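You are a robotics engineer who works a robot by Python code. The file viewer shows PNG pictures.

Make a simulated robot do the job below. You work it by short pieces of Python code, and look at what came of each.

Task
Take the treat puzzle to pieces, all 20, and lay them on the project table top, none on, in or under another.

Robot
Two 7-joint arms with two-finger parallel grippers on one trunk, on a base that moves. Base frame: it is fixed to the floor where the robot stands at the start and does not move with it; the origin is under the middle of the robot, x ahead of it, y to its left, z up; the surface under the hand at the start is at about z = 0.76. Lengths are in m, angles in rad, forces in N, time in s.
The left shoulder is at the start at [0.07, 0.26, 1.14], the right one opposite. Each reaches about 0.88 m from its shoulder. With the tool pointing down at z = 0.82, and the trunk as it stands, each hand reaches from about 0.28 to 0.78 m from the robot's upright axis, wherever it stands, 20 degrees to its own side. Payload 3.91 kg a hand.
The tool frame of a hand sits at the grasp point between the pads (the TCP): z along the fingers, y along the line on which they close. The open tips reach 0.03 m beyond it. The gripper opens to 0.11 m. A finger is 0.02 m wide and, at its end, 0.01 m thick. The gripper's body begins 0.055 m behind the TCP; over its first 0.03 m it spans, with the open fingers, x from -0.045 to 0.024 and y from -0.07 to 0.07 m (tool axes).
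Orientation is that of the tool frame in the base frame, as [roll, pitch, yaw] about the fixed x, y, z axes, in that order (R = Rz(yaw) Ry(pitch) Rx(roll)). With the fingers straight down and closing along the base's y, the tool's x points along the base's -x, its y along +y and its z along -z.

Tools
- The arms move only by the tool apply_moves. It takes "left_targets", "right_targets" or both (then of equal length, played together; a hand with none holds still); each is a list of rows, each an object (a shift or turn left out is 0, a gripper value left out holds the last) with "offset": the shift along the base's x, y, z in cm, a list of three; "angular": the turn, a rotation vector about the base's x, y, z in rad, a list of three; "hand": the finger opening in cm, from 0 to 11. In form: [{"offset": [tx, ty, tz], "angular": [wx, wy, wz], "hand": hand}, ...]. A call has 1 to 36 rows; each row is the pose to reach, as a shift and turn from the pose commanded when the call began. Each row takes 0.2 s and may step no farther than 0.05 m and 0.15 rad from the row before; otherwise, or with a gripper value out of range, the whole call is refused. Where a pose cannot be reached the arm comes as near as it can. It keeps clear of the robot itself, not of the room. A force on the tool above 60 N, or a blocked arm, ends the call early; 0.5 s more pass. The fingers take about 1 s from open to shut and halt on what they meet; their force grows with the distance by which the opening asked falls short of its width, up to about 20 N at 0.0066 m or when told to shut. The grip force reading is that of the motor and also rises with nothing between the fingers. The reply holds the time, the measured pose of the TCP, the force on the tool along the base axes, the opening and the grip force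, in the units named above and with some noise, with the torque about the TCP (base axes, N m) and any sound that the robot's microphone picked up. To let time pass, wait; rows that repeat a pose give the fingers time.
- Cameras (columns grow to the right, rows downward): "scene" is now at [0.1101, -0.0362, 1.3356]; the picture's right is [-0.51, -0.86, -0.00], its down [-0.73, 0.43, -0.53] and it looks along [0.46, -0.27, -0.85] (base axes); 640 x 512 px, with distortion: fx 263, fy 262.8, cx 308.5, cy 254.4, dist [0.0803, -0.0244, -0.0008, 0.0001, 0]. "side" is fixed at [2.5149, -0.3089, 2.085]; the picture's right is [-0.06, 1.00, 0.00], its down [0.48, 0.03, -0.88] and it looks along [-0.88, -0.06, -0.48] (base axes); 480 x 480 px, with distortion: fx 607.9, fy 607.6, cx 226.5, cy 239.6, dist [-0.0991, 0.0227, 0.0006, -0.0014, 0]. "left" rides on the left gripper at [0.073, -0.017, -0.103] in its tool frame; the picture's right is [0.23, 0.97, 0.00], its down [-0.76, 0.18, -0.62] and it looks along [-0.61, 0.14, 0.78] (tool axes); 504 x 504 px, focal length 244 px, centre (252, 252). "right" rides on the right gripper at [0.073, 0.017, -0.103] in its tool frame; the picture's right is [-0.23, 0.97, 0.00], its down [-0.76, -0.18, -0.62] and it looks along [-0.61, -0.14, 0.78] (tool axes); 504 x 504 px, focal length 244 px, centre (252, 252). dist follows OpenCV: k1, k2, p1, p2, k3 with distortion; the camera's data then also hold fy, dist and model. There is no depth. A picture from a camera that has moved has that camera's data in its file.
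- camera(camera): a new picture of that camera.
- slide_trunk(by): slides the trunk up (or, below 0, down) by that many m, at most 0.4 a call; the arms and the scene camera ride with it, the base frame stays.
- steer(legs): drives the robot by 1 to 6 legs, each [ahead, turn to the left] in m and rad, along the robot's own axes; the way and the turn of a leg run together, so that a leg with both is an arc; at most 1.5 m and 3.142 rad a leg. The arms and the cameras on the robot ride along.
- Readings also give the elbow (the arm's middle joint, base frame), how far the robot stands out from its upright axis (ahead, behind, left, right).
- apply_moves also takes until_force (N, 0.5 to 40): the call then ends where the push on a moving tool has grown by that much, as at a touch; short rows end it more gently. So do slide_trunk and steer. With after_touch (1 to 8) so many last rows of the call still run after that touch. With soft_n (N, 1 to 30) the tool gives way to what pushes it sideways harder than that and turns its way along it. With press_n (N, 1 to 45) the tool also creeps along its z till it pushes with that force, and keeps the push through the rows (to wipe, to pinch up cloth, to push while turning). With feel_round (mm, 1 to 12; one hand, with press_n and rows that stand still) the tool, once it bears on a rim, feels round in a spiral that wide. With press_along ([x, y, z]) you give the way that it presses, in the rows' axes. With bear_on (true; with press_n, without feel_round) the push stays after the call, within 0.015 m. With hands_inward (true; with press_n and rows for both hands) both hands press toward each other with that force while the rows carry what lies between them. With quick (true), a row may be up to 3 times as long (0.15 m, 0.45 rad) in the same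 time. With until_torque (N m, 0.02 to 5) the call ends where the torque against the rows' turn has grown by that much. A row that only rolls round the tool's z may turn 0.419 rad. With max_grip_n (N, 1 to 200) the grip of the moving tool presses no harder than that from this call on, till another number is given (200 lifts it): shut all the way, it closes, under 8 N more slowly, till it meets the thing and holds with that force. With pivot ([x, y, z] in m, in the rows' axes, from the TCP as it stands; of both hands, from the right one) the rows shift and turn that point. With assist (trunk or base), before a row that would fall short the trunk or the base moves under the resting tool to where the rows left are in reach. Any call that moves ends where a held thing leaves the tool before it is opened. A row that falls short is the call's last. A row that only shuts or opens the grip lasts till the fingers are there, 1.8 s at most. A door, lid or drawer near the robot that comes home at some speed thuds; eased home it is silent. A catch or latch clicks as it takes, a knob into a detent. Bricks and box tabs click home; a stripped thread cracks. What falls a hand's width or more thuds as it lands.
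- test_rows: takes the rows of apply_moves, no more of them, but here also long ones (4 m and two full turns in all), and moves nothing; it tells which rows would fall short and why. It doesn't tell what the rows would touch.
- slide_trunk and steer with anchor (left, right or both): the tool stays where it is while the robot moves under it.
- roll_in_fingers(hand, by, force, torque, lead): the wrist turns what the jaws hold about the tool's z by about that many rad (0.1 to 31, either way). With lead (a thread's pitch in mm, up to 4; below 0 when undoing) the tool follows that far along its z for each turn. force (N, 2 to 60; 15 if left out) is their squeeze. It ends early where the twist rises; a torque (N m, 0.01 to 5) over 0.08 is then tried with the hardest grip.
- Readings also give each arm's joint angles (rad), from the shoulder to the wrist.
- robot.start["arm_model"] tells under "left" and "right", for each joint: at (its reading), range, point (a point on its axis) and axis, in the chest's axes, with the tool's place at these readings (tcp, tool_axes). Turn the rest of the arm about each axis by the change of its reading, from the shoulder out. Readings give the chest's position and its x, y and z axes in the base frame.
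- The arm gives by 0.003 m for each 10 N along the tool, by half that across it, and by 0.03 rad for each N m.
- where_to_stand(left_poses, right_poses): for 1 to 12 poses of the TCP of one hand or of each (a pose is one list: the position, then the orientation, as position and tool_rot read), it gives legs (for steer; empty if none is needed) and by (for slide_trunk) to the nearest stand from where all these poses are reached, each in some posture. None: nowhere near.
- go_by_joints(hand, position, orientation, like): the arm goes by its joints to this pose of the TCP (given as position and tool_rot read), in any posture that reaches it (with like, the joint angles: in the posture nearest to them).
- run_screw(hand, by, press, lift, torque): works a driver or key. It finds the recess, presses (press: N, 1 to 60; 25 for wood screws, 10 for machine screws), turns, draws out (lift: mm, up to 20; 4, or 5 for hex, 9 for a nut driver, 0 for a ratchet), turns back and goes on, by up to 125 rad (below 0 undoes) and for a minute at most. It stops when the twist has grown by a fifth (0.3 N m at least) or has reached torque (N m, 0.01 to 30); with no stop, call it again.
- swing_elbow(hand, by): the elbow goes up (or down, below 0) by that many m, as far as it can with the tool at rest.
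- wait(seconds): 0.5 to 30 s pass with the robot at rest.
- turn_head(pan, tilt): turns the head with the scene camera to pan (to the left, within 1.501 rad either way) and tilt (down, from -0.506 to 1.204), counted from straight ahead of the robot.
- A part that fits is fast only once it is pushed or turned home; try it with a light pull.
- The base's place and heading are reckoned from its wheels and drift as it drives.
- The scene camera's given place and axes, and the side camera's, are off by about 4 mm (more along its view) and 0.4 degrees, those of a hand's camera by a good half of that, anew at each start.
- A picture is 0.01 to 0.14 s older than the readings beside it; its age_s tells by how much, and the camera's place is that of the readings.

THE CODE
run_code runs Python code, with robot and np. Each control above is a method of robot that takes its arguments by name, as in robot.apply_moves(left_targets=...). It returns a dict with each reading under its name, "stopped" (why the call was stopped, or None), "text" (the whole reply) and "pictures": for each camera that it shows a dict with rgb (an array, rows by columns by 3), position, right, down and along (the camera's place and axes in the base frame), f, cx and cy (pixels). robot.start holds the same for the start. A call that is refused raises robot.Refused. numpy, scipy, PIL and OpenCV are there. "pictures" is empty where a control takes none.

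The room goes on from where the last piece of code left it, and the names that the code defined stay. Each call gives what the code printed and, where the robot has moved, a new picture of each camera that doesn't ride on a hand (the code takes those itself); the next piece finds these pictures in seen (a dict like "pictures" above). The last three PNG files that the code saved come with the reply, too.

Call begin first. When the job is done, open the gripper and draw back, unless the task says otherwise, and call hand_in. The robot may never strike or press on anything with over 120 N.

Request:
begin()

```text
The code runs in /workdir/runs/start0.
time: 0.0
left_position: [0.4567, -0.0236, 1.1]
left_tool_rot: [3.141, 0.0, 3.141]
left_force: [-0.5, 0.5, 0.2]
left_moment: [0.0, 0.02, 0.01]
left_grip_width: 0.11
left_grasp_force: 0.0
left_joint angles: [2.445, -0.096, -2.059, 1.644, -0.902, 0.826, -2.902]
left_elbow: [0.3211, 0.1943, 1.418]
right_position: [0.3877, -0.5014, 1.0784]
right_tool_rot: [-3.14, -0.001, 3.14]
right_force: [-0.3, -0.4, -0.5]
right_moment: [0.01, -0.02, -0.04]
right_grip_width: 0.1099
right_grasp_force: 0.0
right_joint angles: [-0.199, 2.231, 0.269, 1.983, -1.295, 0.59, 2.225]
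right_elbow: [0.1445, -0.557, 1.3679]
trunk travel left (down, up): [-0.65, 0.29]
robot x, y, heading: [-0.0003, -0.0019, 0.002]
stands out: [0.507, 0.284, 0.323, 0.638]
chest position: [0.0017, -0.0013, 1.1398]
chest axes: [[1.0, 0.0, -0.0001], [0.0, 1.0, 0.0002], [0.0001, -0.0002, 1.0]]
head pan, tilt: [-0.539, 1.007]
at 0 s; pictures: scene, side
```

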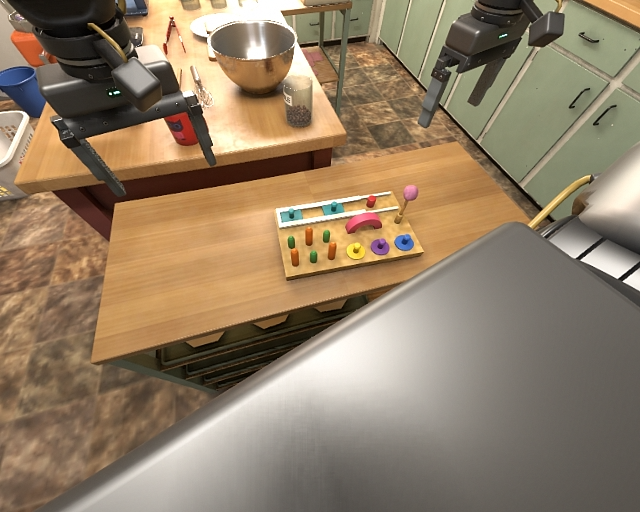

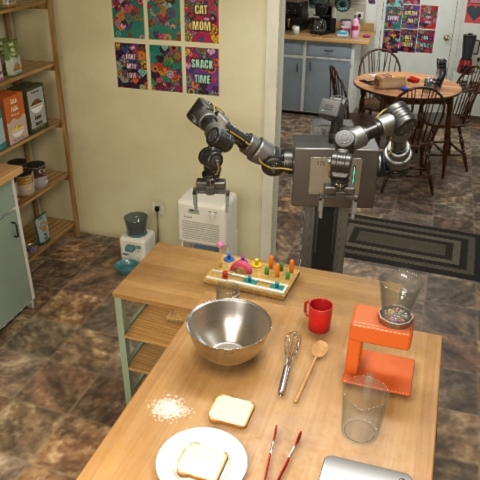

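```python
from PIL import Image
import cv2, json
for k,v in robot.start.items():
    if k not in ('pictures',): print(k, v)
def show(p,name,crop=None,s=1):
    im=Image.fromarray(p['rgb'] if isinstance(p,dict) else p)
    if crop: im=im.crop(crop)
    if s!=1: im=im.resize((int(im.width*s),int(im.height*s)),Image.BICUBIC)
    im.save(name+'.png')
P=robot.start['pictures']
print({k:{a:b for a,b in v.items() if a!='rgb'} for k,v in P.items()})
show(P['scene'],'a',(260,170,440,295),6)
r=robot.camera(camera='left'); print(r['text']); show(r['pictures']['left'],'l',s=2)
r=robot.camera(camera='right'); print(r['text']); show(r['pictures']['right'],'r',s=2)
```

```text
stopped None
text time: 0.0
left_position: [0.4567, -0.0236, 1.1]
left_tool_rot: [3.141, 0.0, 3.141]
left_force: [-0.5, 0.5, 0.2]
left_moment: [0.0, 0.02, 0.01]
left_grip_width: 0.11
left_grasp_force: 0.0
left_joint angles: [2.445, -0.096, -2.059, 1.644, -0.902, 0.826, -2.902]
left_elbow: [0.3211, 0.1943, 1.418]
right_position: [0.3877, -0.5014, 1.0784]
right_tool_rot: [-3.14, -0.001, 3.14]
right_force: [-0.3, -0.4, -0.5]
right_moment: [0.01, -0.02, -0.04]
right_grip_width: 0.1099
right_grasp_force: 0.0
right_joint angles: [-0.199, 2.231, 0.269, 1.983, -1.295, 0.59, 2.225]
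right_elbow: [0.1445, -0.557, 1.3679]
trunk travel left (down, up): [-0.65, 0.29]
robot x, y, heading: [-0.0003, -0.0019, 0.002]
stands out: [0.507, 0.284, 0.323, 0.638]
chest position: [0.0017, -0.0013, 1.1398]
chest axes: [[1.0, 0.0, -0.0001], [0.0, 1.0, 0.0002], [0.0001, -0.0002, 1.0]]
head pan, tilt: [-0.539, 1.007]
time 0.0
left_position [0.4567, -0.0236, 1.1]
left_tool_rot [3.141, 0.0, 3.141]
left_force [-0.5, 0.5, 0.2]
left_moment [0.0, 0.02, 0.01]
left_grip_width 0.11
left_grasp_force 0.0
left_joint angles [2.445, -0.096, -2.059, 1.644, -0.902, 0.826, -2.902]
left_elbow [0.3211, 0.1943, 1.418]
right_position [0.3877, -0.5014, 1.0784]
right_tool_rot [-3.14, -0.001, 3.14]
right_force [-0.3, -0.4, -0.5]
right_moment [0.01, -0.02, -0.04]
right_grip_width 0.1099
right_grasp_force 0.0
right_joint angles [-0.199, 2.231, 0.269, 1.983, -1.295, 0.59, 2.225]
right_elbow [0.1445, -0.557, 1.3679]
trunk travel left (down, up) [-0.65, 0.29]
robot x, y, heading [-0.0003, -0.0019, 0.002]
stands out [0.507, 0.284, 0.323, 0.638]
chest position [0.0017, -0.0013, 1.1398]
chest axes [[1.0, 0.0, -0.0001], [0.0, 1.0, 0.0002], [0.0001, -0.0002, 1.0]]
head pan, tilt [-0.539, 1.007]
arm_model {'left': {'at': [2.44538, -0.09652, -2.05879, 1.64393, -0.90181, 0.82589, -2.90266], 'range': [[-1.15192, 2.96706], [-0.40143, 2.56563], [-2.56563, 2.56563], [0.03491, 2.51327], [-1.46608, 1.46608], [-2.00713, 2.00713], [-3.00197, 3.00197]], 'point': [[0.0698, 0.1881, 0.0], [0.0698, 0.2604, 0.0], [0.1423, 0.2495, 0.0867], [0.3208, 0.1968, 0.2777], [0.401, -0.0101, 0.2029], [0.4564, -0.0235, 0.1503], [0.4564, -0.0235, 0.0953]], 'axis': [[0.0, -1.0, 0.0002], [-0.7674, 0.0002, 0.6412], [-0.6382, 0.0962, -0.7639], [0.7068, 0.4665, -0.5318], [-0.6588, 0.1603, -0.7351], [0.2363, 0.9717, 0.0001], [0.0001, -0.0002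, 1.0]], 'slides': [False, False, False, False, False, False, False], 'tcp': [0.4564, -0.0235, -0.0397], 'tool_axes': [[-1.0, -0.0005, 0.0001], [-0.0005, 1.0, 0.0002], [-0.0001, 0.0002, -1.0]]}, 'right': {'at': [-0.19827, 2.23071, 0.26808, 1.98252, -1.29486, 0.59027, 2.22512], 'range': [[-1.15192, 2.96706], [-0.40143, 2.56563], [-2.56563, 2.56563], [0.03491, 2.51327], [-1.46608, 1.46608], [-2.00713, 2.00713], [-3.00197, 3.00197]], 'point': [[0.0698, -0.1875, 0.0001], [0.0698, -0.2599, 0.0001], [0.0835, -0.3495, 0.0684], [0.1461, -0.5537, 0.2281], [0.3604, -0.4663, 0.1928], [0.3867, -0.5006, 0.1284], [0.3867, -0.5006, 0.0734]], 'axis': [[0.0, -1.0, 0.0002], [-0.9804, 0.0, 0.1969], [0.1207, -0.7899, 0.6013], [-0.1096, 0.5914, 0.7989], [0.5054, -0.6589, 0.5571], [0.7936, 0.6084, -0.0003], [0.0001, -0.0007, -1.0]], 'slides': [False, False, False, False, False, False, False], 'tcp': [0.3867, -0.5007, -0.0616], 'tool_axes': [[-1.0, 0.0004, -0.0001], [0.0004, 1.0, -0.0007], [0.0001, -0.0007, -1.0]]}}
{'scene': {'position': array([ 0.1101, -0.0362,  1.3356]), 'right': array([-5.140e-01, -8.578e-01, -1.000e-04]), 'down': array([-0.7254,  0.4347, -0.5337]), 'along': array([ 0.4578, -0.2742, -0.8457]), 'f': 263.0, 'cx': 308.5, 'cy': 254.4, 'fy': 262.8, 'dist': array([ 0.0803, -0.0244, -0.0008,  0.0001,  0.    ]), 'model': 'radial', 'age_s': 0.03}, 'right': {'position': array([ 0.3151, -0.4844,  1.1811]), 'right': array([2.280e-01, 9.737e-01, 3.000e-04]), 'down': array([ 0.7613, -0.1784,  0.6233]), 'along': array([ 0.6069, -0.1419, -0.782 ]), 'f': 244.5, 'cx': 252.0, 'cy': 252.0, 'age_s': 0.034}, 'left': {'position': array([ 0.3825, -0.0406,  1.2015]), 'right': array([-0.2292,  0.9733,  0.0012]), 'down': array([0.7617, 0.1786, 0.6228]), 'along': array([ 0.606 ,  0.1437, -0.7824]), 'f':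 244.5, 'cx': 252.0, 'cy': 252.0, 'age_s': 0.016}, 'side': {'position': array([ 2.5149, -0.3089,  2.085 ]), 'right': array([-0.0631,  0.998 ,  0.    ]), 'down': array([ 0.4785,  0.0303, -0.8775]), 'along': array([-0.8758, -0.0554, -0.4795]), 'f': 607.9, 'cx': 226.5, 'cy': 239.6, 'fy': 607.6, 'dist': array([-0.0991,  0.0227,  0.0006, -0.0014,  0.    ]), 'model': 'radial', 'age_s': 0.069}}
taken
taken
at 0 s; pictures: a.png, l.png, r.png
```

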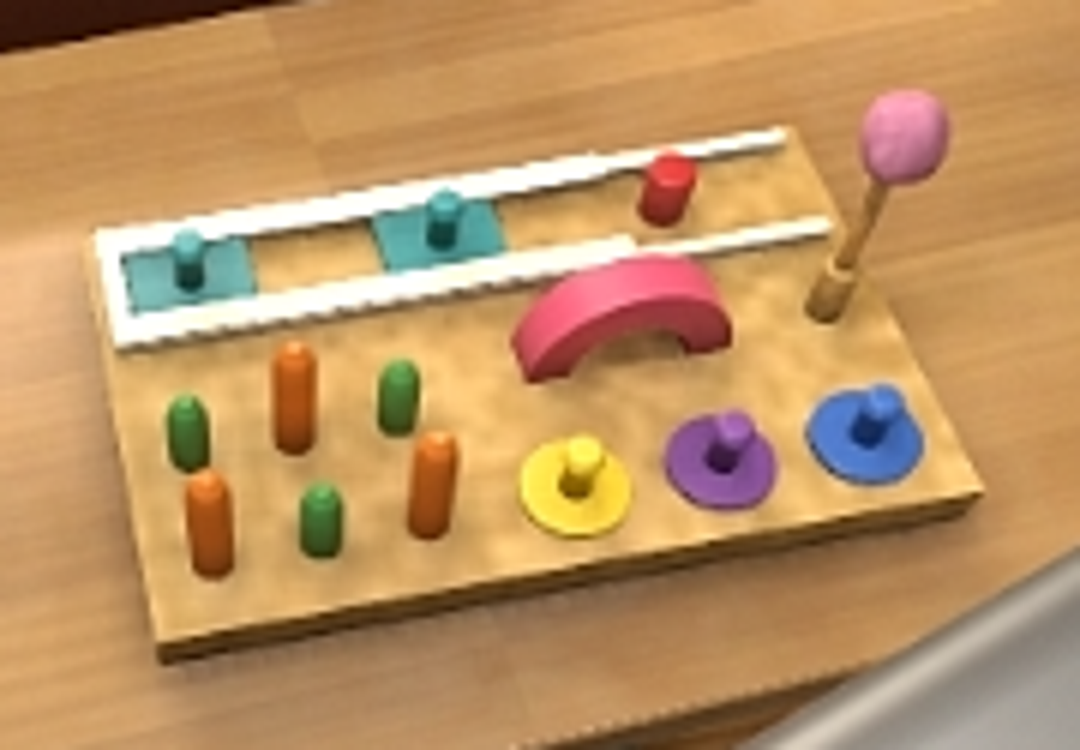

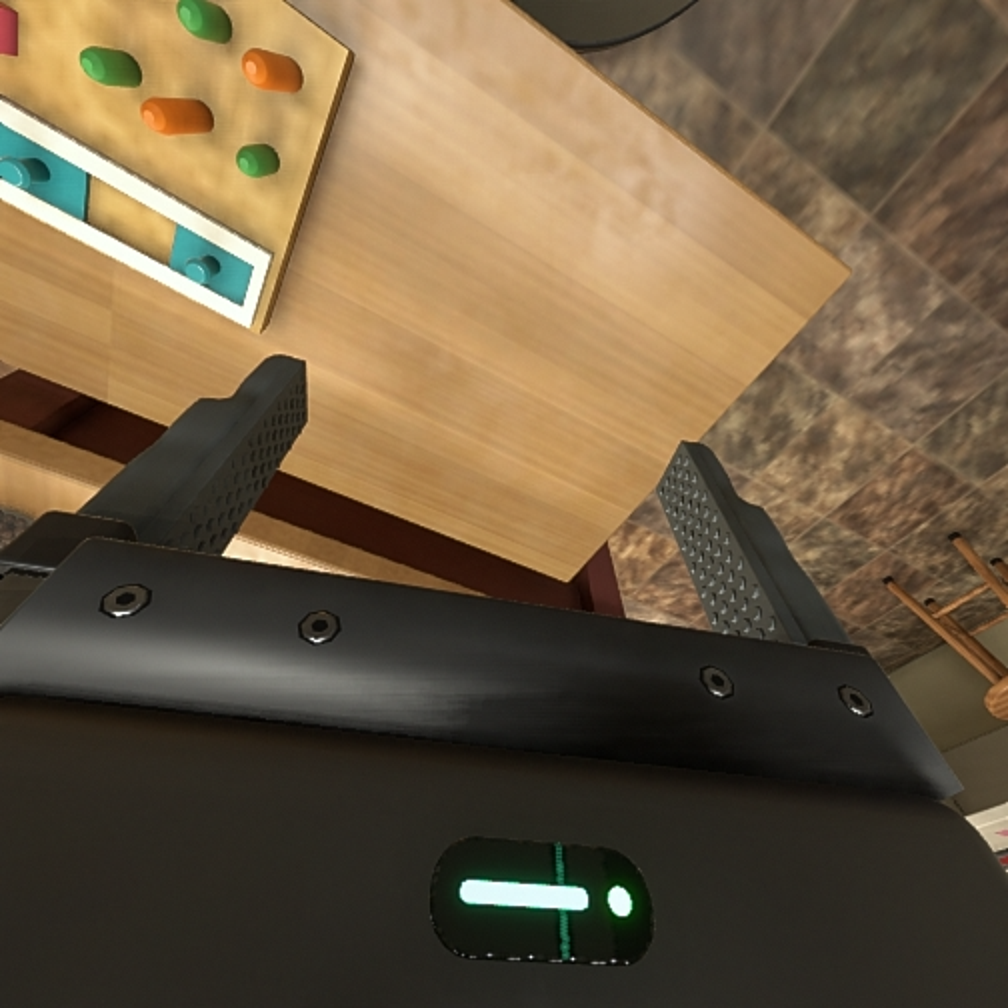

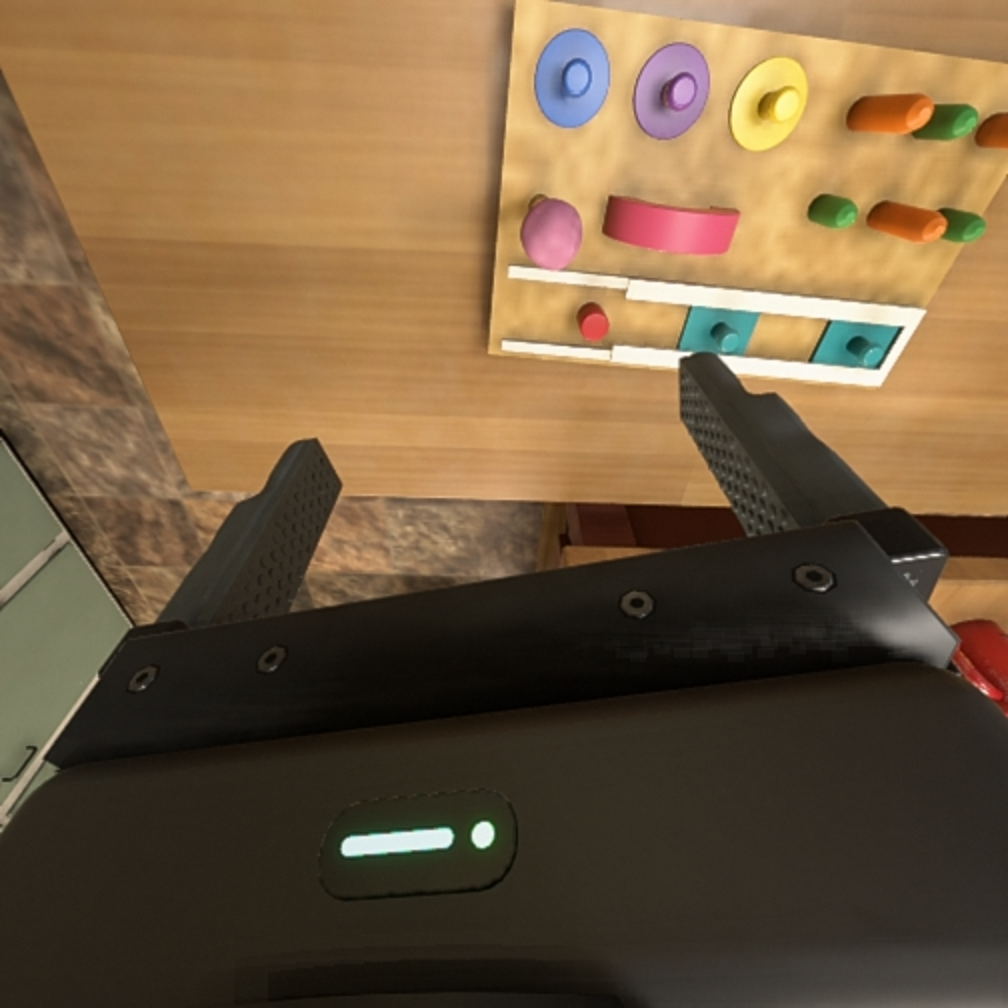

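```python
from scipy.spatial.transform import Rotation as Rot
def Kof(p):
    return np.array([[p['f'],0,p['cx']],[0,p.get('fy',p['f']),p['cy']],[0,0,1.]])
def Rcam(p):
    M=np.array([p['right'],p['down'],p['along']],float).T
    U,_,V=np.linalg.svd(M); return U@V
def ray(p,u,v):
    if 'dist' in p:
        x,y=cv2.undistortPoints(np.array([[[u,v]]],float),Kof(p),np.array(p['dist'],float))[0,0]
    else: x,y=(u-p['cx'])/p['f'],(v-p['cy'])/p['f']
    d=Rcam(p)@np.array([x,y,1.]); return np.array(p['position'],float),d/np.linalg.norm(d)
def onz(p,u,v,z):
    o,d=ray(p,u,v); return o+d*(z-o[2])/d[2]
def proj(p,X):
    X=np.atleast_2d(np.array(X,float)); c=(X-np.array(p['position']))@Rcam(p)
    d=np.array(p['dist'],float) if 'dist' in p else np.zeros(5)
    uv,_=cv2.projectPoints(c,np.zeros(3),np.zeros(3),Kof(p),d); return uv.reshape(-1,2)
def tri(obs):
    A=np.zeros((3,3));b=np.zeros(3);rs=[]
    for p,u,v in obs:
        o,d=ray(p,u,v);M=np.eye(3)-np.outer(d,d);A+=M;b+=M@o;rs.append((o,M))
    X=np.linalg.solve(A,b); return X,[round(float(np.linalg.norm(M@(X-o)))*1000,1) for o,M in rs]
np.set_printoptions(precision=4,suppress=True,linewidth=160)
S=P['scene'];L=P['left'];Rr=P['right']
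def sa(x,y): return (S,260+x/6-.5,170+y/6-.5)
def rr(x,y): return (Rr,x/2-.5,y/2-.5)
def ll(x,y): return (L,x/2-.5,y/2-.5)
for n,o in dict(blue=[sa(884,398),rr(577,77)],purple=[sa(735,424),rr(679,90)],yellow=[sa(586,450),rr(783,104)],red=[sa(672,167),rr(594,325)],sl1=[sa(446,202),rr(729,340),ll(12,171)],sl2=[sa(188,243),rr(870,355),ll(199,272)],ball=[sa(905,137),rr(552,233)],c_fr=[sa(793,127),rr(489,353)],c_nr=[sa(984,492),rr(517,-3)],c_nl=[sa(158,648),ll(351,52)],c_fl=[sa(82,232),ll(261,332)],tab_fl=[(S,115,203),ll(569,581)],tab_nl=[(S,91,361),ll(850,268)],tab_fr=[(S,457,142),rr(190,490)]).items():
    print(n,*tri(o))
```

```text
blue [ 0.3117 -0.439   0.8139] [4.2, 4.2]
purple [ 0.332  -0.3816  0.8114] [5.5, 5.5]
yellow [ 0.3522 -0.3224  0.8115] [5.5, 5.5]
red [ 0.4554 -0.4455  0.8125] [6.0, 6.0]
sl1 [ 0.4868 -0.3467  0.8155] [7.5, 4.7, 3.1]
sl2 [ 0.5252 -0.2382  0.8132] [8.1, 4.8, 3.6]
ball [ 0.3715 -0.4698  0.8907] [3.8, 3.8]
c_fr [ 0.4661 -0.5311  0.7861] [4.1, 4.1]
c_nr [ 0.2681 -0.4643  0.7832] [2.9, 2.9]
c_nl [ 0.3742 -0.1358  0.7989] [2.0, 2.0]
c_fl [ 0.5519 -0.194   0.8261] [1.7, 1.7]
tab_fl [0.7951 0.1406 0.799 ] [5.6, 5.6]
tab_nl [0.4138 0.258  0.7793] [7.4, 7.4]
tab_fr [ 0.5454 -0.8829  0.7624] [2.1, 2.1]
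at 0 s; pictures: none, as the robot has not moved
```

```python
last=dict(robot.start)
D0=np.diag([-1.,1,-1])
def Rdown(yaw_deg,tilt_deg=0):
    # tilt>0: fingers point toward camera side (tool +x), camera looks more straight down
    return Rot.from_euler('z',np.radians(yaw_deg)).as_matrix()@D0@Rot.from_euler('y',np.radians(tilt_deg)).as_matrix()
def pose(h):
    return np.array(last[h+'_position'],float),Rot.from_euler('xyz',last[h+'_tool_rot']).as_matrix()
def upd(r):
    for k,v in r.items():
        if k not in('pictures',): last[k]=v
    return r
def st(h,r=None):
    r=r or last
    return f"{h} p={r[h+'_position']} rot={r[h+'_tool_rot']} F={r[h+'_force']} M={r[h+'_moment']} w={r[h+'_grip_width']} g={r[h+'_grasp_force']} stop={r.get('stopped')}"
known=('time','left_','right_','trunk','robot x','stands','chest','head')
def extra(r):
    e=[l for l in r['text'].split('\n') if not l.startswith(known)]
    if e: print('   NOTE:',e)
def mkrows(h,wps,step=0.04,astep=0.12):
    p0,R0=pose(h); rows=[]; pp,Rp=p0,R0
    for wp in wps:
        p,R=wp[0],wp[1]; g=wp[2] if len(wp)>2 else None
        p=pp if p is None else np.array(p,float); R=Rp if R is None else R
        rv=Rot.from_matrix(R@Rp.T).as_rotvec()
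        n=max(1,int(np.ceil(max(np.linalg.norm(p-pp)/step,np.linalg.norm(rv)/astep))))
        for i in range(1,n+1):
            q=pp+(p-pp)*i/n; Rq=Rot.from_rotvec(rv*i/n).as_matrix()@Rp
            row=dict(offset=[float(x) for x in (q-p0)*100],angular=[float(x) for x in Rot.from_matrix(Rq@R0.T).as_rotvec()])
            if g is not None: row['hand']=float(g*100)
            rows.append(row)
        pp,Rp=p,R
    return rows
def move(h,wps,step=0.04,astep=0.12,quiet=False,**kw):
    rows=mkrows(h,wps,step,astep)
    assert len(rows)<=36,len(rows)
    r=upd(robot.apply_moves(**{h+'_targets':rows},**kw))
    if not quiet or r['stopped']: print(st(h,r))
    extra(r); return r
def test(h,wps):
    rows=mkrows(h,wps,0.1,0.3)
    return robot.test_rows(**{h+'_targets':rows})['text']
def cam(c):
    r=robot.camera(camera=c); return r['pictures'][c]
pics={}
def snap(c,name,s=2,crop=None):
    p=cam(c); pics[name]=p; show(p,name,crop,s); return p
print(test('right',[([0.36,-0.42,0.98],Rdown(-18,20))]))
print(test('right',[([0.40,-0.26,0.98],Rdown(-18,20))]))
r=move('right',[([0.36,-0.42,0.98],Rdown(-18,20))])
print(r['pictures'].keys())
snap('right','v1')
```

```text
every row is in reach
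right hand would fall short: row 3 (row 3: joint 7 at its end (1 is at the shoulder); short by 0.07 m and 0.122 rad; another posture of the arm reaches the last pose; with assist the robot looks for a place from which the rows are in reach)
right p=[0.358, -0.4199, 0.98] rot=[-3.138, -0.344, 2.829] F=[-0.6, 0.3, 0.2] M=[-0.01, -0.03, -0.03] w=0.1099 g=0.0 stop=None
   NOTE: ["right joints allow a turn about the tool's z of: [0.175, -5.76]"]
dict_keys([])
at 1 s; pictures: scene, side, v1.png
```

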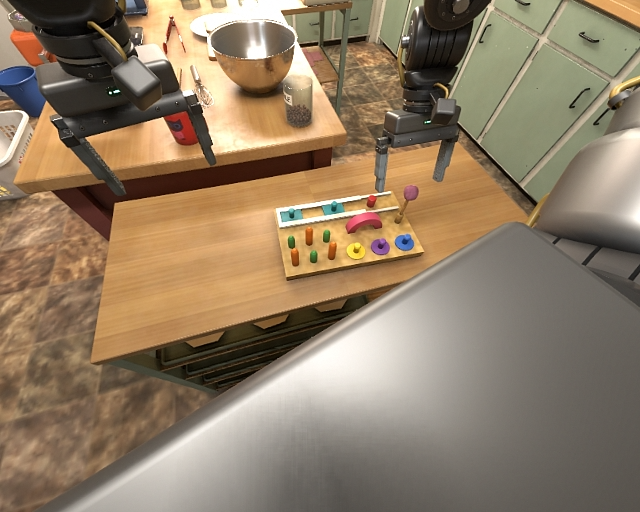

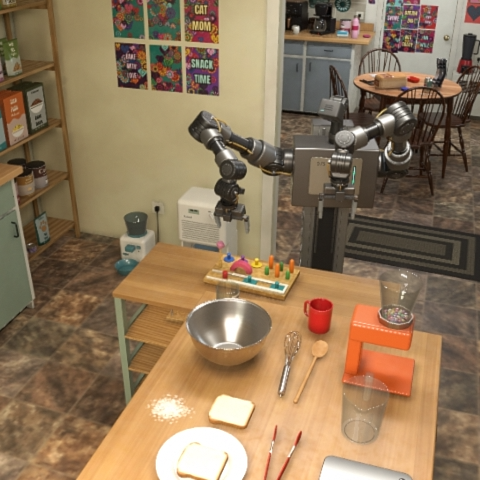

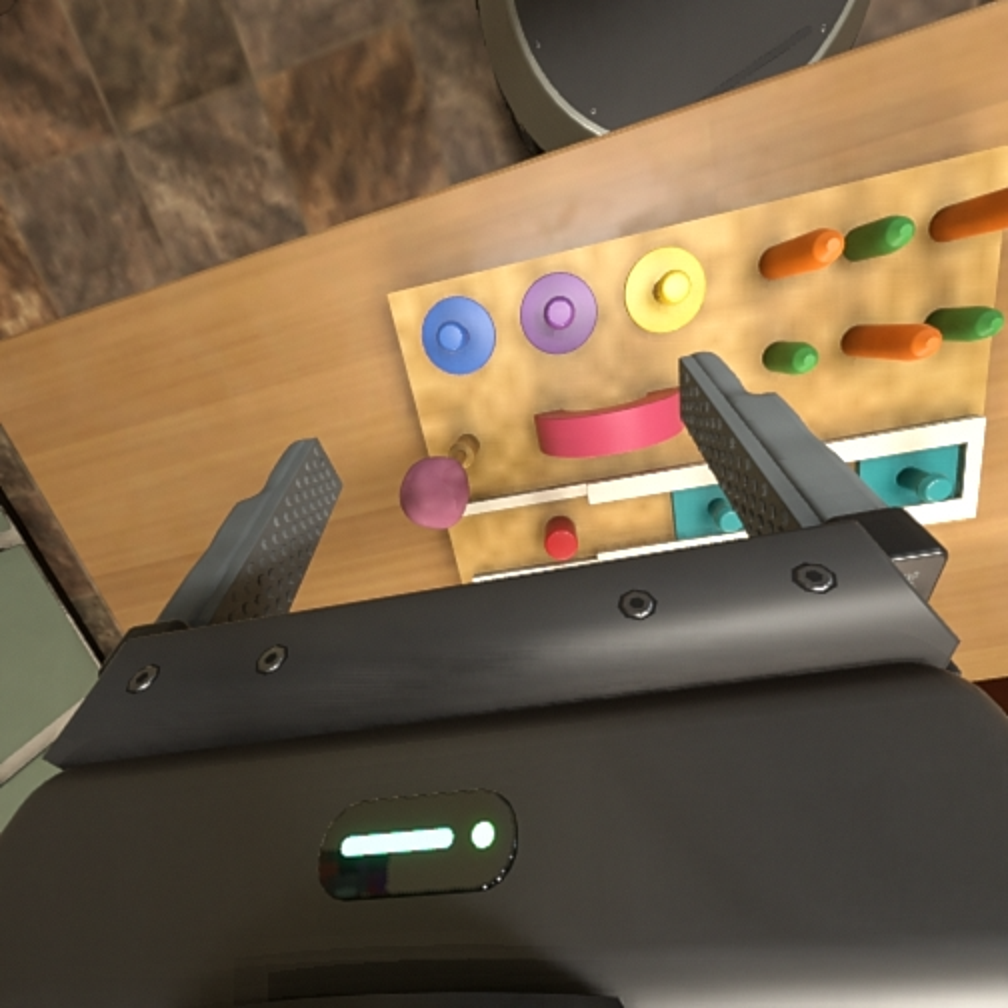

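```python
print(test('left',[([0.50,0.2,1.08],Rdown(0))]))
move('left',[([0.50,0.2,1.08],Rdown(0))])
print(test('right',[([0.38,-0.40,0.99],Rdown(72,10))]))
move('right',[([0.38,-0.40,0.99],Rdown(72,10))]); robot.wait(seconds=0.5)
snap('right','v2')
print(test('right',[([0.36,-0.39,0.98],Rdown(162,10))]))
move('right',[([0.36,-0.39,0.98],Rdown(162,10))]); robot.wait(seconds=0.5)
snap('right','v3')
move('right',[([0.40,-0.25,0.96],Rdown(162,10))]); robot.wait(seconds=0.5)
snap('right','v4')
print(last['right_joint angles'],last['right_elbow'])
```

```text
left hand would fall short: row 3 (row 3: joint 3, 7 at its end (1 is at the shoulder); short by 0.062 m and 0.0 rad; another posture of the arm reaches the last pose; with assist the robot looks for a place from which the rows are in reach)
left p=[0.4868, 0.1384, 1.0859] rot=[3.141, 0.0, 3.141] F=[0.8, 1.5, -0.5] M=[0.02, 0.01, 0.0] w=0.11 g=0.1 stop=None
   NOTE: ['left hand out of reach, approached as far as the arm can: row 5 (row 5: joint 3, 7 at its end (1 is at the shoulder); short by 0.025 m and 0.0 rad)', "left joints allow a turn about the tool's z of: [0.0, -6.283]"]
every row is in reach
right p=[0.3807, -0.4003, 0.9894] rot=[-3.14, -0.176, -1.887] F=[0.0, 0.3, -0.3] M=[0.04, 0.01, 0.0] w=0.1099 g=0.1 stop=None
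   NOTE: ["right joints allow a turn about the tool's z of: [1.396, -4.538]"]
every row is in reach
right p=[0.3607, -0.3899, 0.9806] rot=[3.137, -0.177, -0.312] F=[0.5, 0.1, -0.1] M=[0.01, -0.01, 0.01] w=0.1099 g=0.0 stop=None
   NOTE: ["right joints allow a turn about the tool's z of: [2.967, -2.967]"]
right p=[0.3983, -0.2499, 0.9596] rot=[-3.141, -0.171, -0.317] F=[0.0, 0.1, 0.6] M=[-0.01, -0.01, -0.03] w=0.1099 g=0.1 stop=None
   NOTE: ["right joints allow a turn about the tool's z of: [2.443, -3.491]"]
[-0.906, 2.566, 1.0, 2.466, -1.127, 0.065, 0.524] [0.3425, -0.4431, 1.3305]
at 13 s; pictures: scene, side, v2.png, v3.png, v4.png
```

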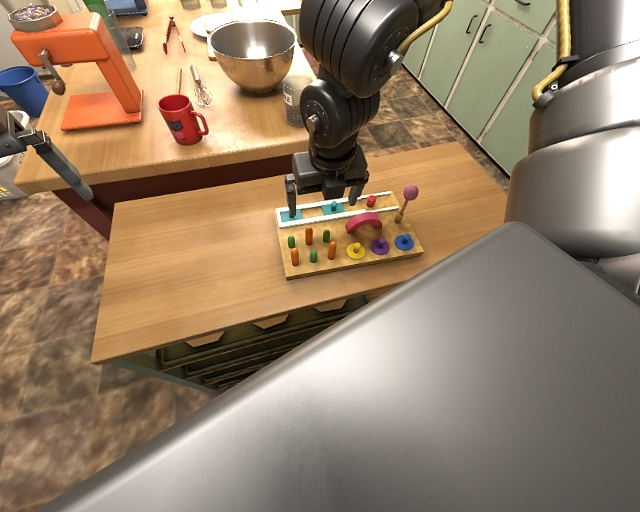

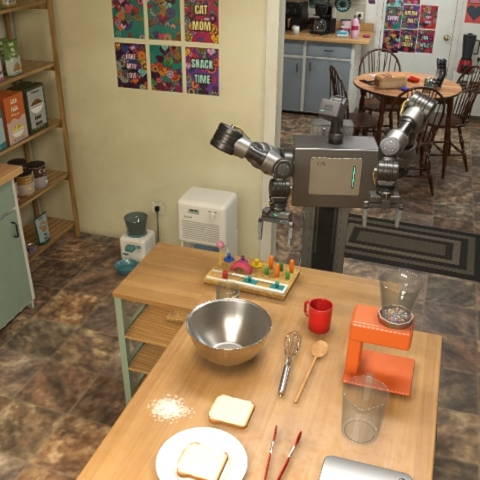

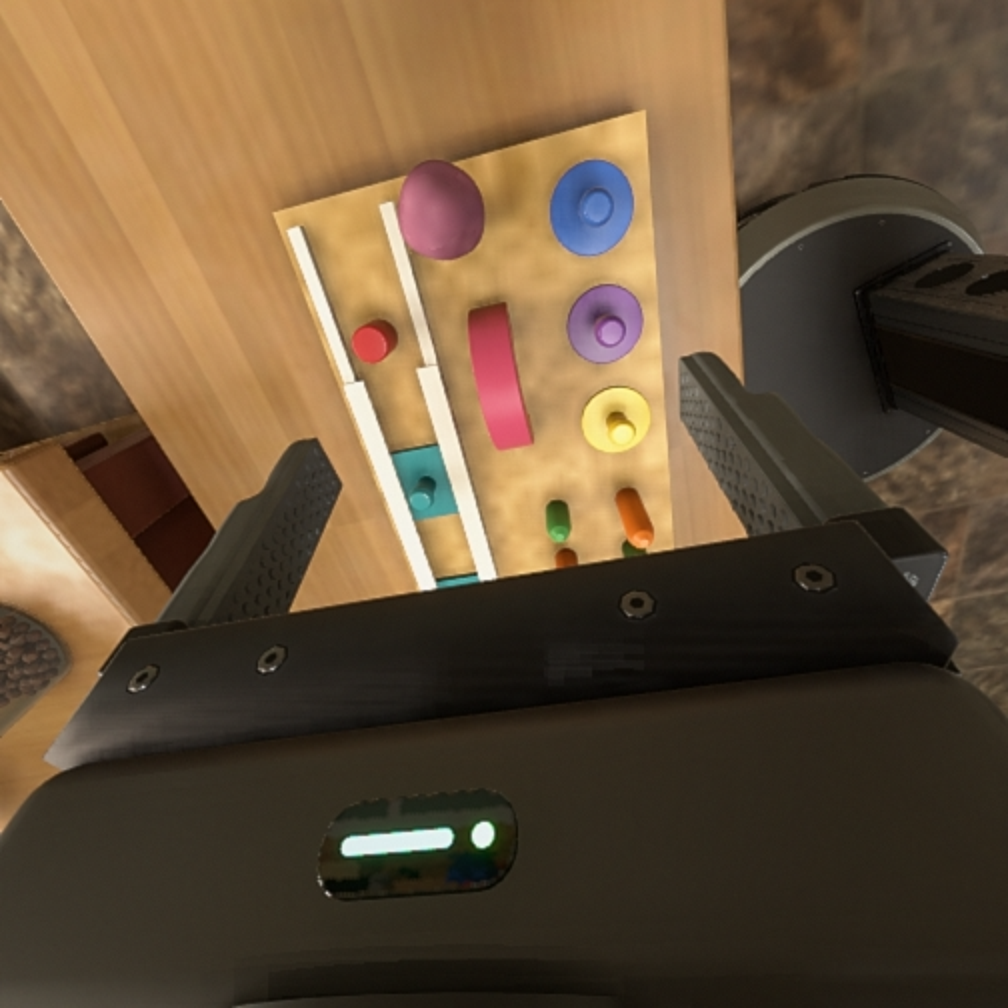

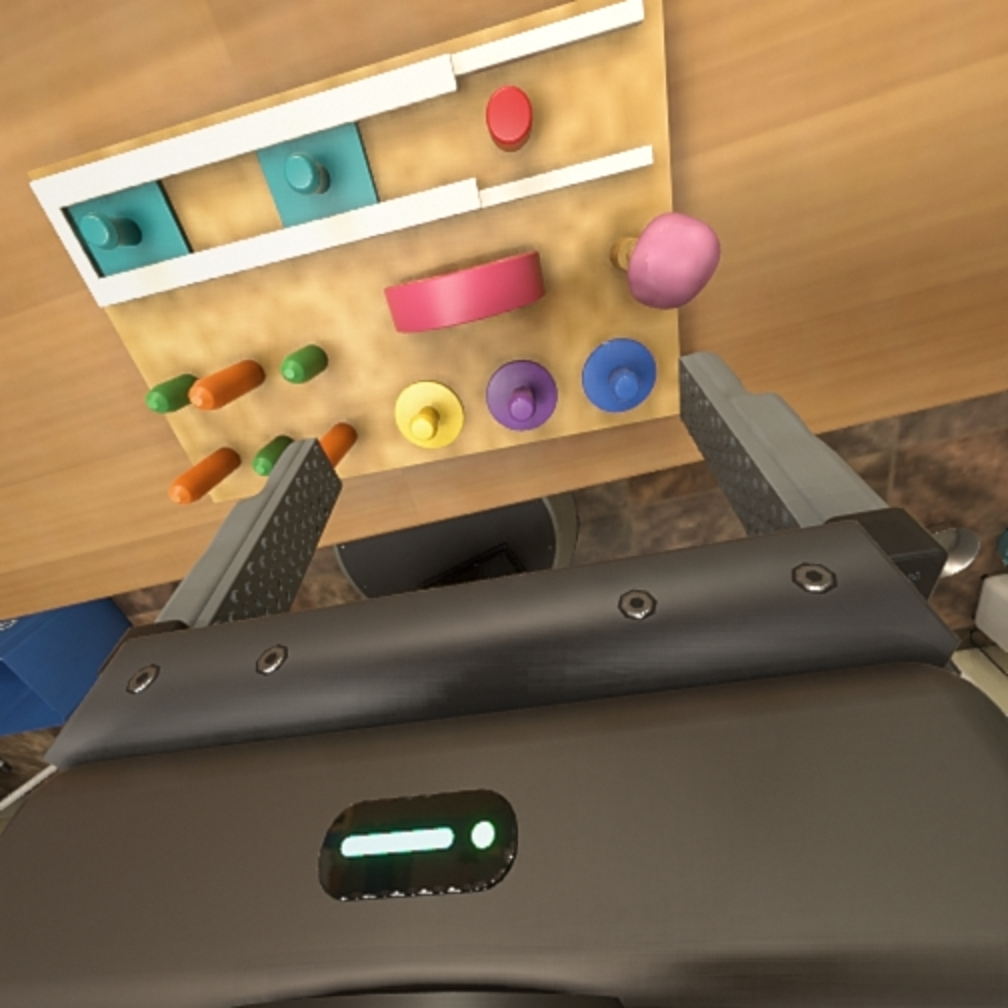

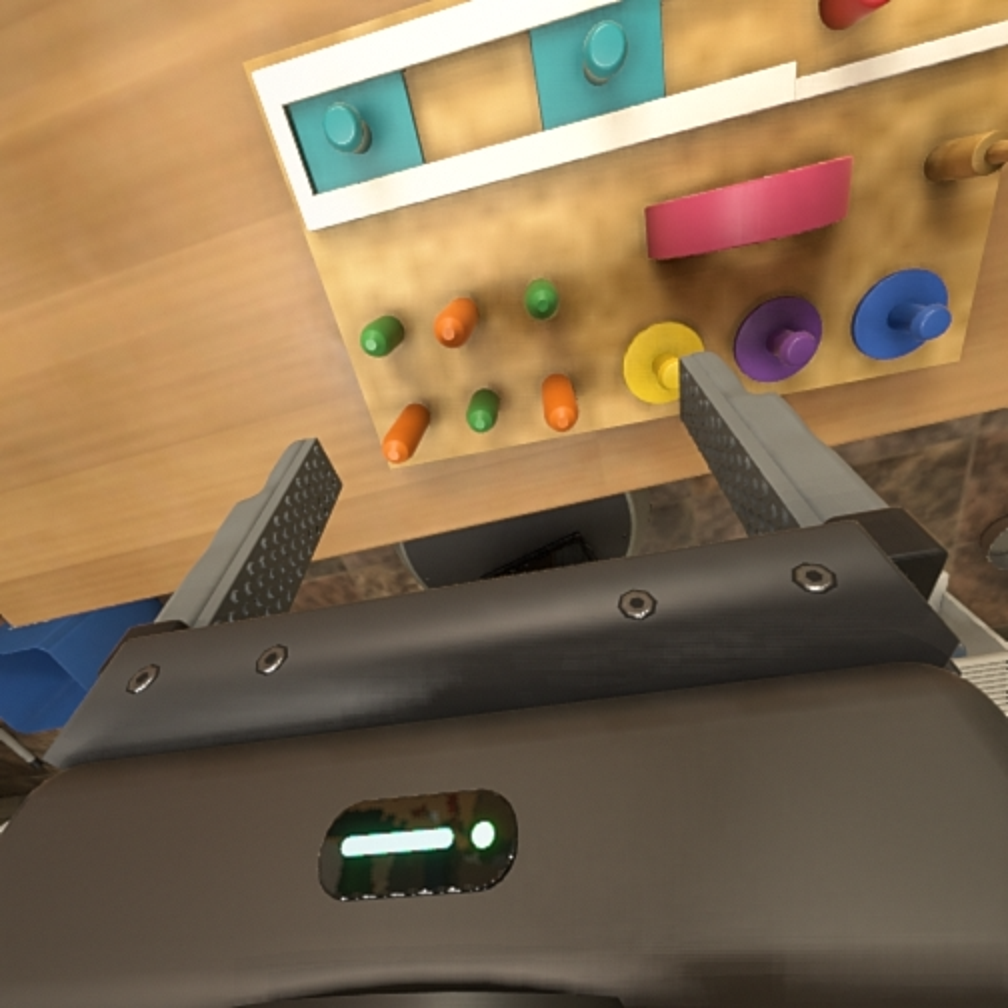

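```python
from scipy.optimize import least_squares
pics['r0']=Rr
obs={
'r0':dict(blue=(577,77),purple=(679,90),yellow=(783,104),red=(594,325),sl1=(729,340),sl2=(870,355),ball=(552,233),c_fr=(489,353),w_nl=(926,310),w_fl=(880,387)),
'v1':dict(c_nr=(388,294),blue=(451,337),purple=(557,313),yellow=(674,287),red=(562,543),sl1=(725,518),sl2=(935,488),w_nl=(985,417),w_fl=(976,518),ball=(435,492)),
'v2':dict(c_fr=(274,212),c_nr=(645,110),blue=(596,205),purple=(610,331),yellow=(622,431),red=(371,344),sl1=(420,497),ball=(441,209)),
'v3':dict(red=(509,113),sl1=(303,172),sl2=(98,231),blue=(626,386),purple=(523,405),yellow=(423,426),c_nr=(680,414),c_fl=(28,175),ball=(674,260),w_nl=(102,306),w_fl=(31,182),c_nl=(215,502)),
'v4':dict(sl1=(604,45),sl2=(342,124),blue=(932,321),purple=(796,348),c_nr=(960,361),c_fl=(244,64),w_nl=(310,230),w_fl=(251,72),c_nl=(390,468)),
}
def corr(p,x):
    q=dict(p); Rc=Rcam(p); q['position']=np.array(p['position'])+Rc@x[:3]; Rn=Rc@Rot.from_rotvec(x[3:6]).as_matrix()
    q['right'],q['down'],q['along']=Rn.T; return q
def BA(obs,x0=np.zeros(6),fix=False):
    names=sorted({n for o in obs.values() for n in o if sum(n in oo for oo in obs.values())>1})
    X0=[tri([(pics[v],o[n][0]/2-.25,o[n][1]/2-.25) for v,o in obs.items() if n in o])[0] for n in names]
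    def res(z):
        x=z[:6]; X=z[6:].reshape(-1,3); out=[]
        for v,o in obs.items():
            q=corr(pics[v],x)
            for n,uv in o.items():
                if n in names: out+=list(proj(q,X[names.index(n)])[0]-(np.array(uv)/2-.25))
        return np.r_[out,x[:3]/0.003*0.6,x[3:]/0.004*0.6]
    s=least_squares(res,np.r_[x0,np.ravel(X0)],x_scale=0.001)
    print('rms',np.sqrt(np.mean(s.fun[:-6]**2)),'max',np.abs(s.fun[:-6]).max(),'x',s.x[:6])
    return s.x[:6],dict(zip(names,s.x[6:].reshape(-1,3)))
xr,pts=BA(obs)
for n,X in pts.items(): print(n,X)
```

```text
rms 0.4406736059141346 max 1.8077095968134245 x [ 0.0035  0.0005  0.0014  0.0027 -0.0022  0.0021]
ball [ 0.3698 -0.4688  0.887 ]
blue [ 0.3092 -0.4377  0.8088]
c_fl [ 0.5714 -0.2094  0.785 ]
c_fr [ 0.4619 -0.5288  0.7879]
c_nl [ 0.3754 -0.1406  0.7809]
c_nr [ 0.266  -0.462   0.7831]
purple [ 0.3289 -0.3792  0.8055]
red [ 0.4537 -0.4442  0.8044]
sl1 [ 0.4873 -0.3461  0.807 ]
sl2 [ 0.523  -0.2384  0.8113]
w_fl [ 0.5651 -0.2123  0.7918]
w_nl [ 0.5045 -0.1932  0.7927]
yellow [ 0.3492 -0.32    0.8072]
at 13 s; pictures: none, as the robot has not moved
```

```python
th=np.radians(71.2); U=np.array([np.cos(th),np.sin(th),0]); V=np.array([np.sin(th),-np.cos(th),0]); O=np.array([0.266,-0.462,0])
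def B(u,v,z): return O+u*U+v*V+np.array([0,0,z])
def toB(X):
    X=np.array(X); return np.array([(X-O)@U,(X-O)@V,X[2]])
YU=71.2
r=upd(robot.slide_trunk(by=0.12)); print(r['text'])
move('right',[(B(-0.10,0.10,1.02),Rdown(YU,-15))])
print(test('right',[(B(-0.085,0.08,0.86),Rdown(YU,-15))]))
move('right',[(B(-0.085,0.08,0.86),Rdown(YU,-15))]); upd(robot.wait(seconds=0.5))
snap('right','v5')
print(last['right_joint angles'],last['right_elbow'])
```

```text
time: 15.2
left_position: [0.4878, 0.1378, 1.2044]
left_tool_rot: [3.139, -0.001, 3.141]
left_force: [-0.7, 0.5, -0.1]
left_moment: [0.0, 0.02, 0.04]
left_grip_width: 0.11
left_grasp_force: 0.1
left_joint angles: [2.616, 0.084, -2.559, 1.885, -0.494, 0.78, -3.016]
left_elbow: [0.2825, 0.2736, 1.5742]
right_position: [0.4008, -0.2494, 1.0804]
right_tool_rot: [-3.141, -0.171, -0.317]
right_force: [-0.9, -1.1, 0.5]
right_moment: [-0.02, -0.03, -0.02]
right_grip_width: 0.1099
right_grasp_force: 0.0
right_joint angles: [-0.918, 2.562, 1.014, 2.468, -1.14, 0.063, 0.524]
right_elbow: [0.3414, -0.443, 1.4447]
trunk travel left (down, up): [-0.77, 0.17]
robot x, y, heading: [-0.0003, -0.0019, 0.002]
stands out: [0.535, 0.284, 0.345, 0.523]
chest position: [-0.0002, -0.0003, 1.26]
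chest axes: [[1.0, 0.0, -0.0006], [0.0, 1.0, 0.0001], [0.0006, -0.0001, 1.0]]
head pan, tilt: [-0.539, 1.007]
right p=[0.328, -0.5893, 1.0194] rot=[-3.141, 0.265, -1.901] F=[-0.6, 0.3, 0.1] M=[0.03, -0.04, -0.01] w=0.1099 g=0.1 stop=None
   NOTE: ["right joints allow a turn about the tool's z of: [2.443, -3.665]"]
every row is in reach
right p=[0.3134, -0.5684, 0.8604] rot=[-3.137, 0.255, -1.897] F=[0.3, -0.1, -0.6] M=[-0.01, 0.0, -0.03] w=0.1099 g=0.1 stop=None
   NOTE: ["right joints allow a turn about the tool's z of: [2.443, -3.491]"]
[0.194, 1.593, -0.773, 1.789, -0.871, 0.124, 0.506] [0.0933, -0.6418, 1.2492]
at 21 s; pictures: scene, side, v5.png
```

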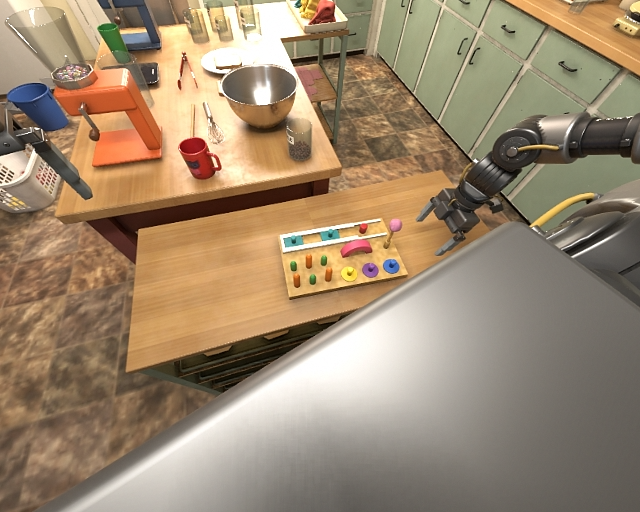

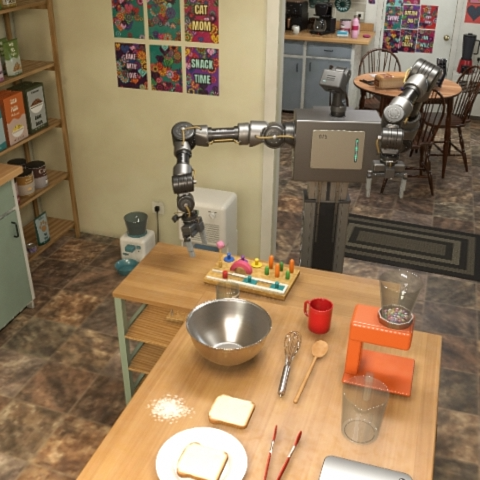

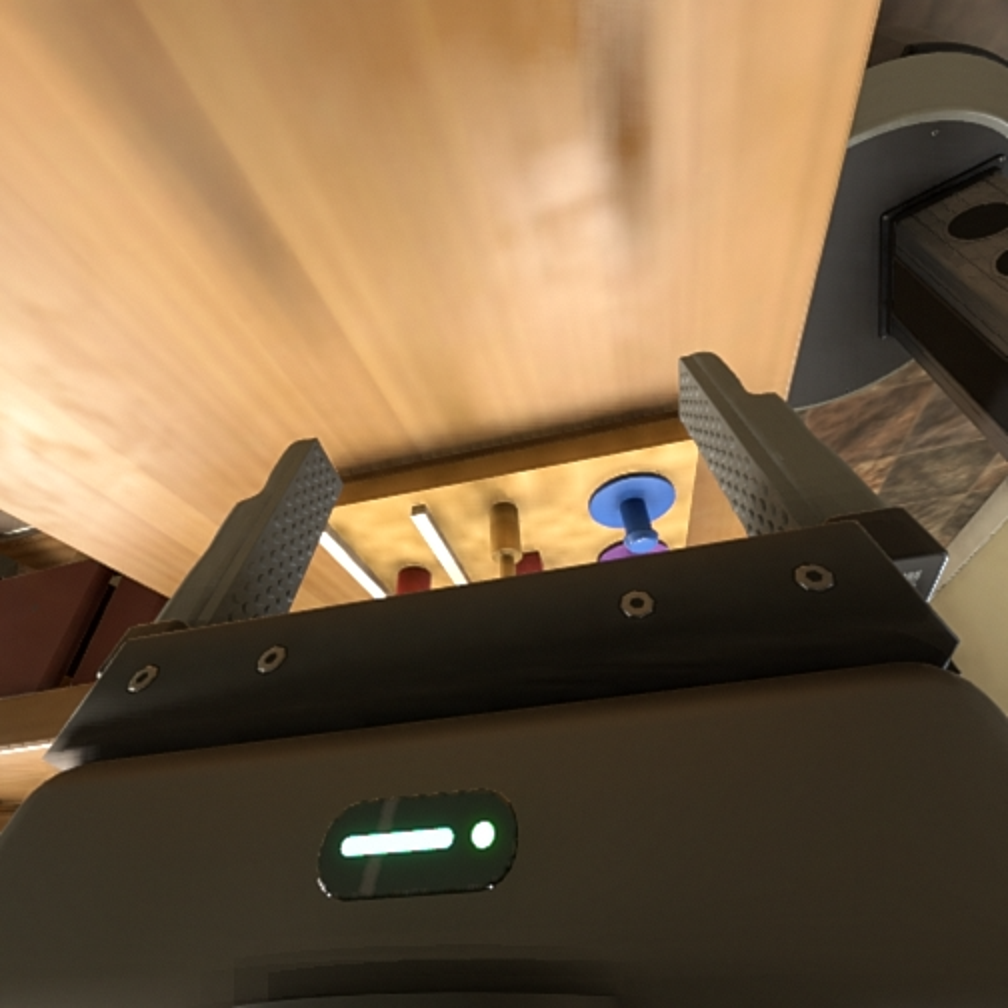

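```python
move('right',[(B(-0.10,0.10,0.83),Rdown(YU),0.0),(None,None),(None,None),(None,None)])
upd(robot.wait(seconds=0.5)); print(st('right'))
snap('right','v6')
r=move('right',[(B(-0.10,0.10,0.775),Rdown(YU))],step=0.003,until_force=3)
print(r['text'])
snap('right','v7')
move('right',[(B(-0.10,0.10,0.85),Rdown(YU))])
```

```text
right p=[0.3298, -0.5896, 0.8305] rot=[3.142, 0.002, -1.894] F=[-0.4, -0.1, 0.2] M=[0.04, 0.01, -0.01] w=0.0 g=16.1 stop=None
   NOTE: ["right joints allow a turn about the tool's z of: [2.443, -3.491]"]
right p=[0.3299, -0.5894, 0.8305] rot=[3.142, 0.002, -1.894] F=[0.6, 0.5, -0.2] M=[0.02, 0.0, -0.01] w=0.0 g=15.6 stop=None
right p=[0.3283, -0.5887, 0.7903] rot=[3.142, 0.002, -1.894] F=[0.9, 1.1, 0.8] M=[0.01, -0.01, 0.03] w=0.0 g=16.1 stop=stopped in row 15 (right hand): the force on the tool changed by as much as was asked; the commanded pose now lies on the row's line, as far along as the tool got
   NOTE: ["right joints allow a turn about the tool's z of: [2.618, -3.491]", "stopped in row 15 (right hand): the force on the tool changed by as much as was asked; the commanded pose now lies on the row's line, as far along as the tool got"]
time: 26.4
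left_position: [0.4862, 0.1385, 1.206]
left_tool_rot: [3.141, 0.0, 3.141]
left_force: [-1.4, 0.3, 0.2]
left_moment: [0.01, -0.01, -0.04]
left_grip_width: 0.11
left_grasp_force: 0.1
left_joint angles: [2.62, 0.084, -2.559, 1.881, -0.496, 0.787, -3.018]
left_elbow: [0.28, 0.2741, 1.5731]
right_position: [0.3283, -0.5887, 0.7903]
right_tool_rot: [3.142, 0.002, -1.894]
right_force: [0.9, 1.1, 0.8]
right_moment: [0.01, -0.01, 0.03]
right_grip_width: 0.0
right_grasp_force: 16.1
right_joint angles: [0.281, 1.339, -0.747, 1.614, -1.122, -0.239, 0.429]
right_elbow: [0.1229, -0.6238, 1.1601]
right joints allow a turn about the tool's z of: [2.618, -3.491]
trunk travel left (down, up): [-0.768, 0.172]
robot x, y, heading: [-0.0003, -0.0019, 0.002]
stands out: [0.535, 0.284, 0.345, 0.689]
chest position: [0.0002, 0.0002, 1.2575]
chest axes: [[1.0, 0.0, 0.0], [0.0, 1.0, 0.0001], [0.0, -0.0001, 1.0]]
head pan, tilt: [-0.539, 1.007]
stopped in row 15 (right hand): the force on the tool changed by as much as was asked; the commanded pose now lies on the row's line, as far along as the tool got
right p=[0.3277, -0.5887, 0.8496] rot=[3.14, 0.004, -1.904] F=[1.5, -0.9, 0.1] M=[0.0, -0.01, 0.05] w=0.0 g=15.3 stop=None
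   NOTE: ["right joints allow a turn about the tool's z of: [2.443, -3.491]"]
at 27 s; pictures: scene, side, v6.png, v7.png
```

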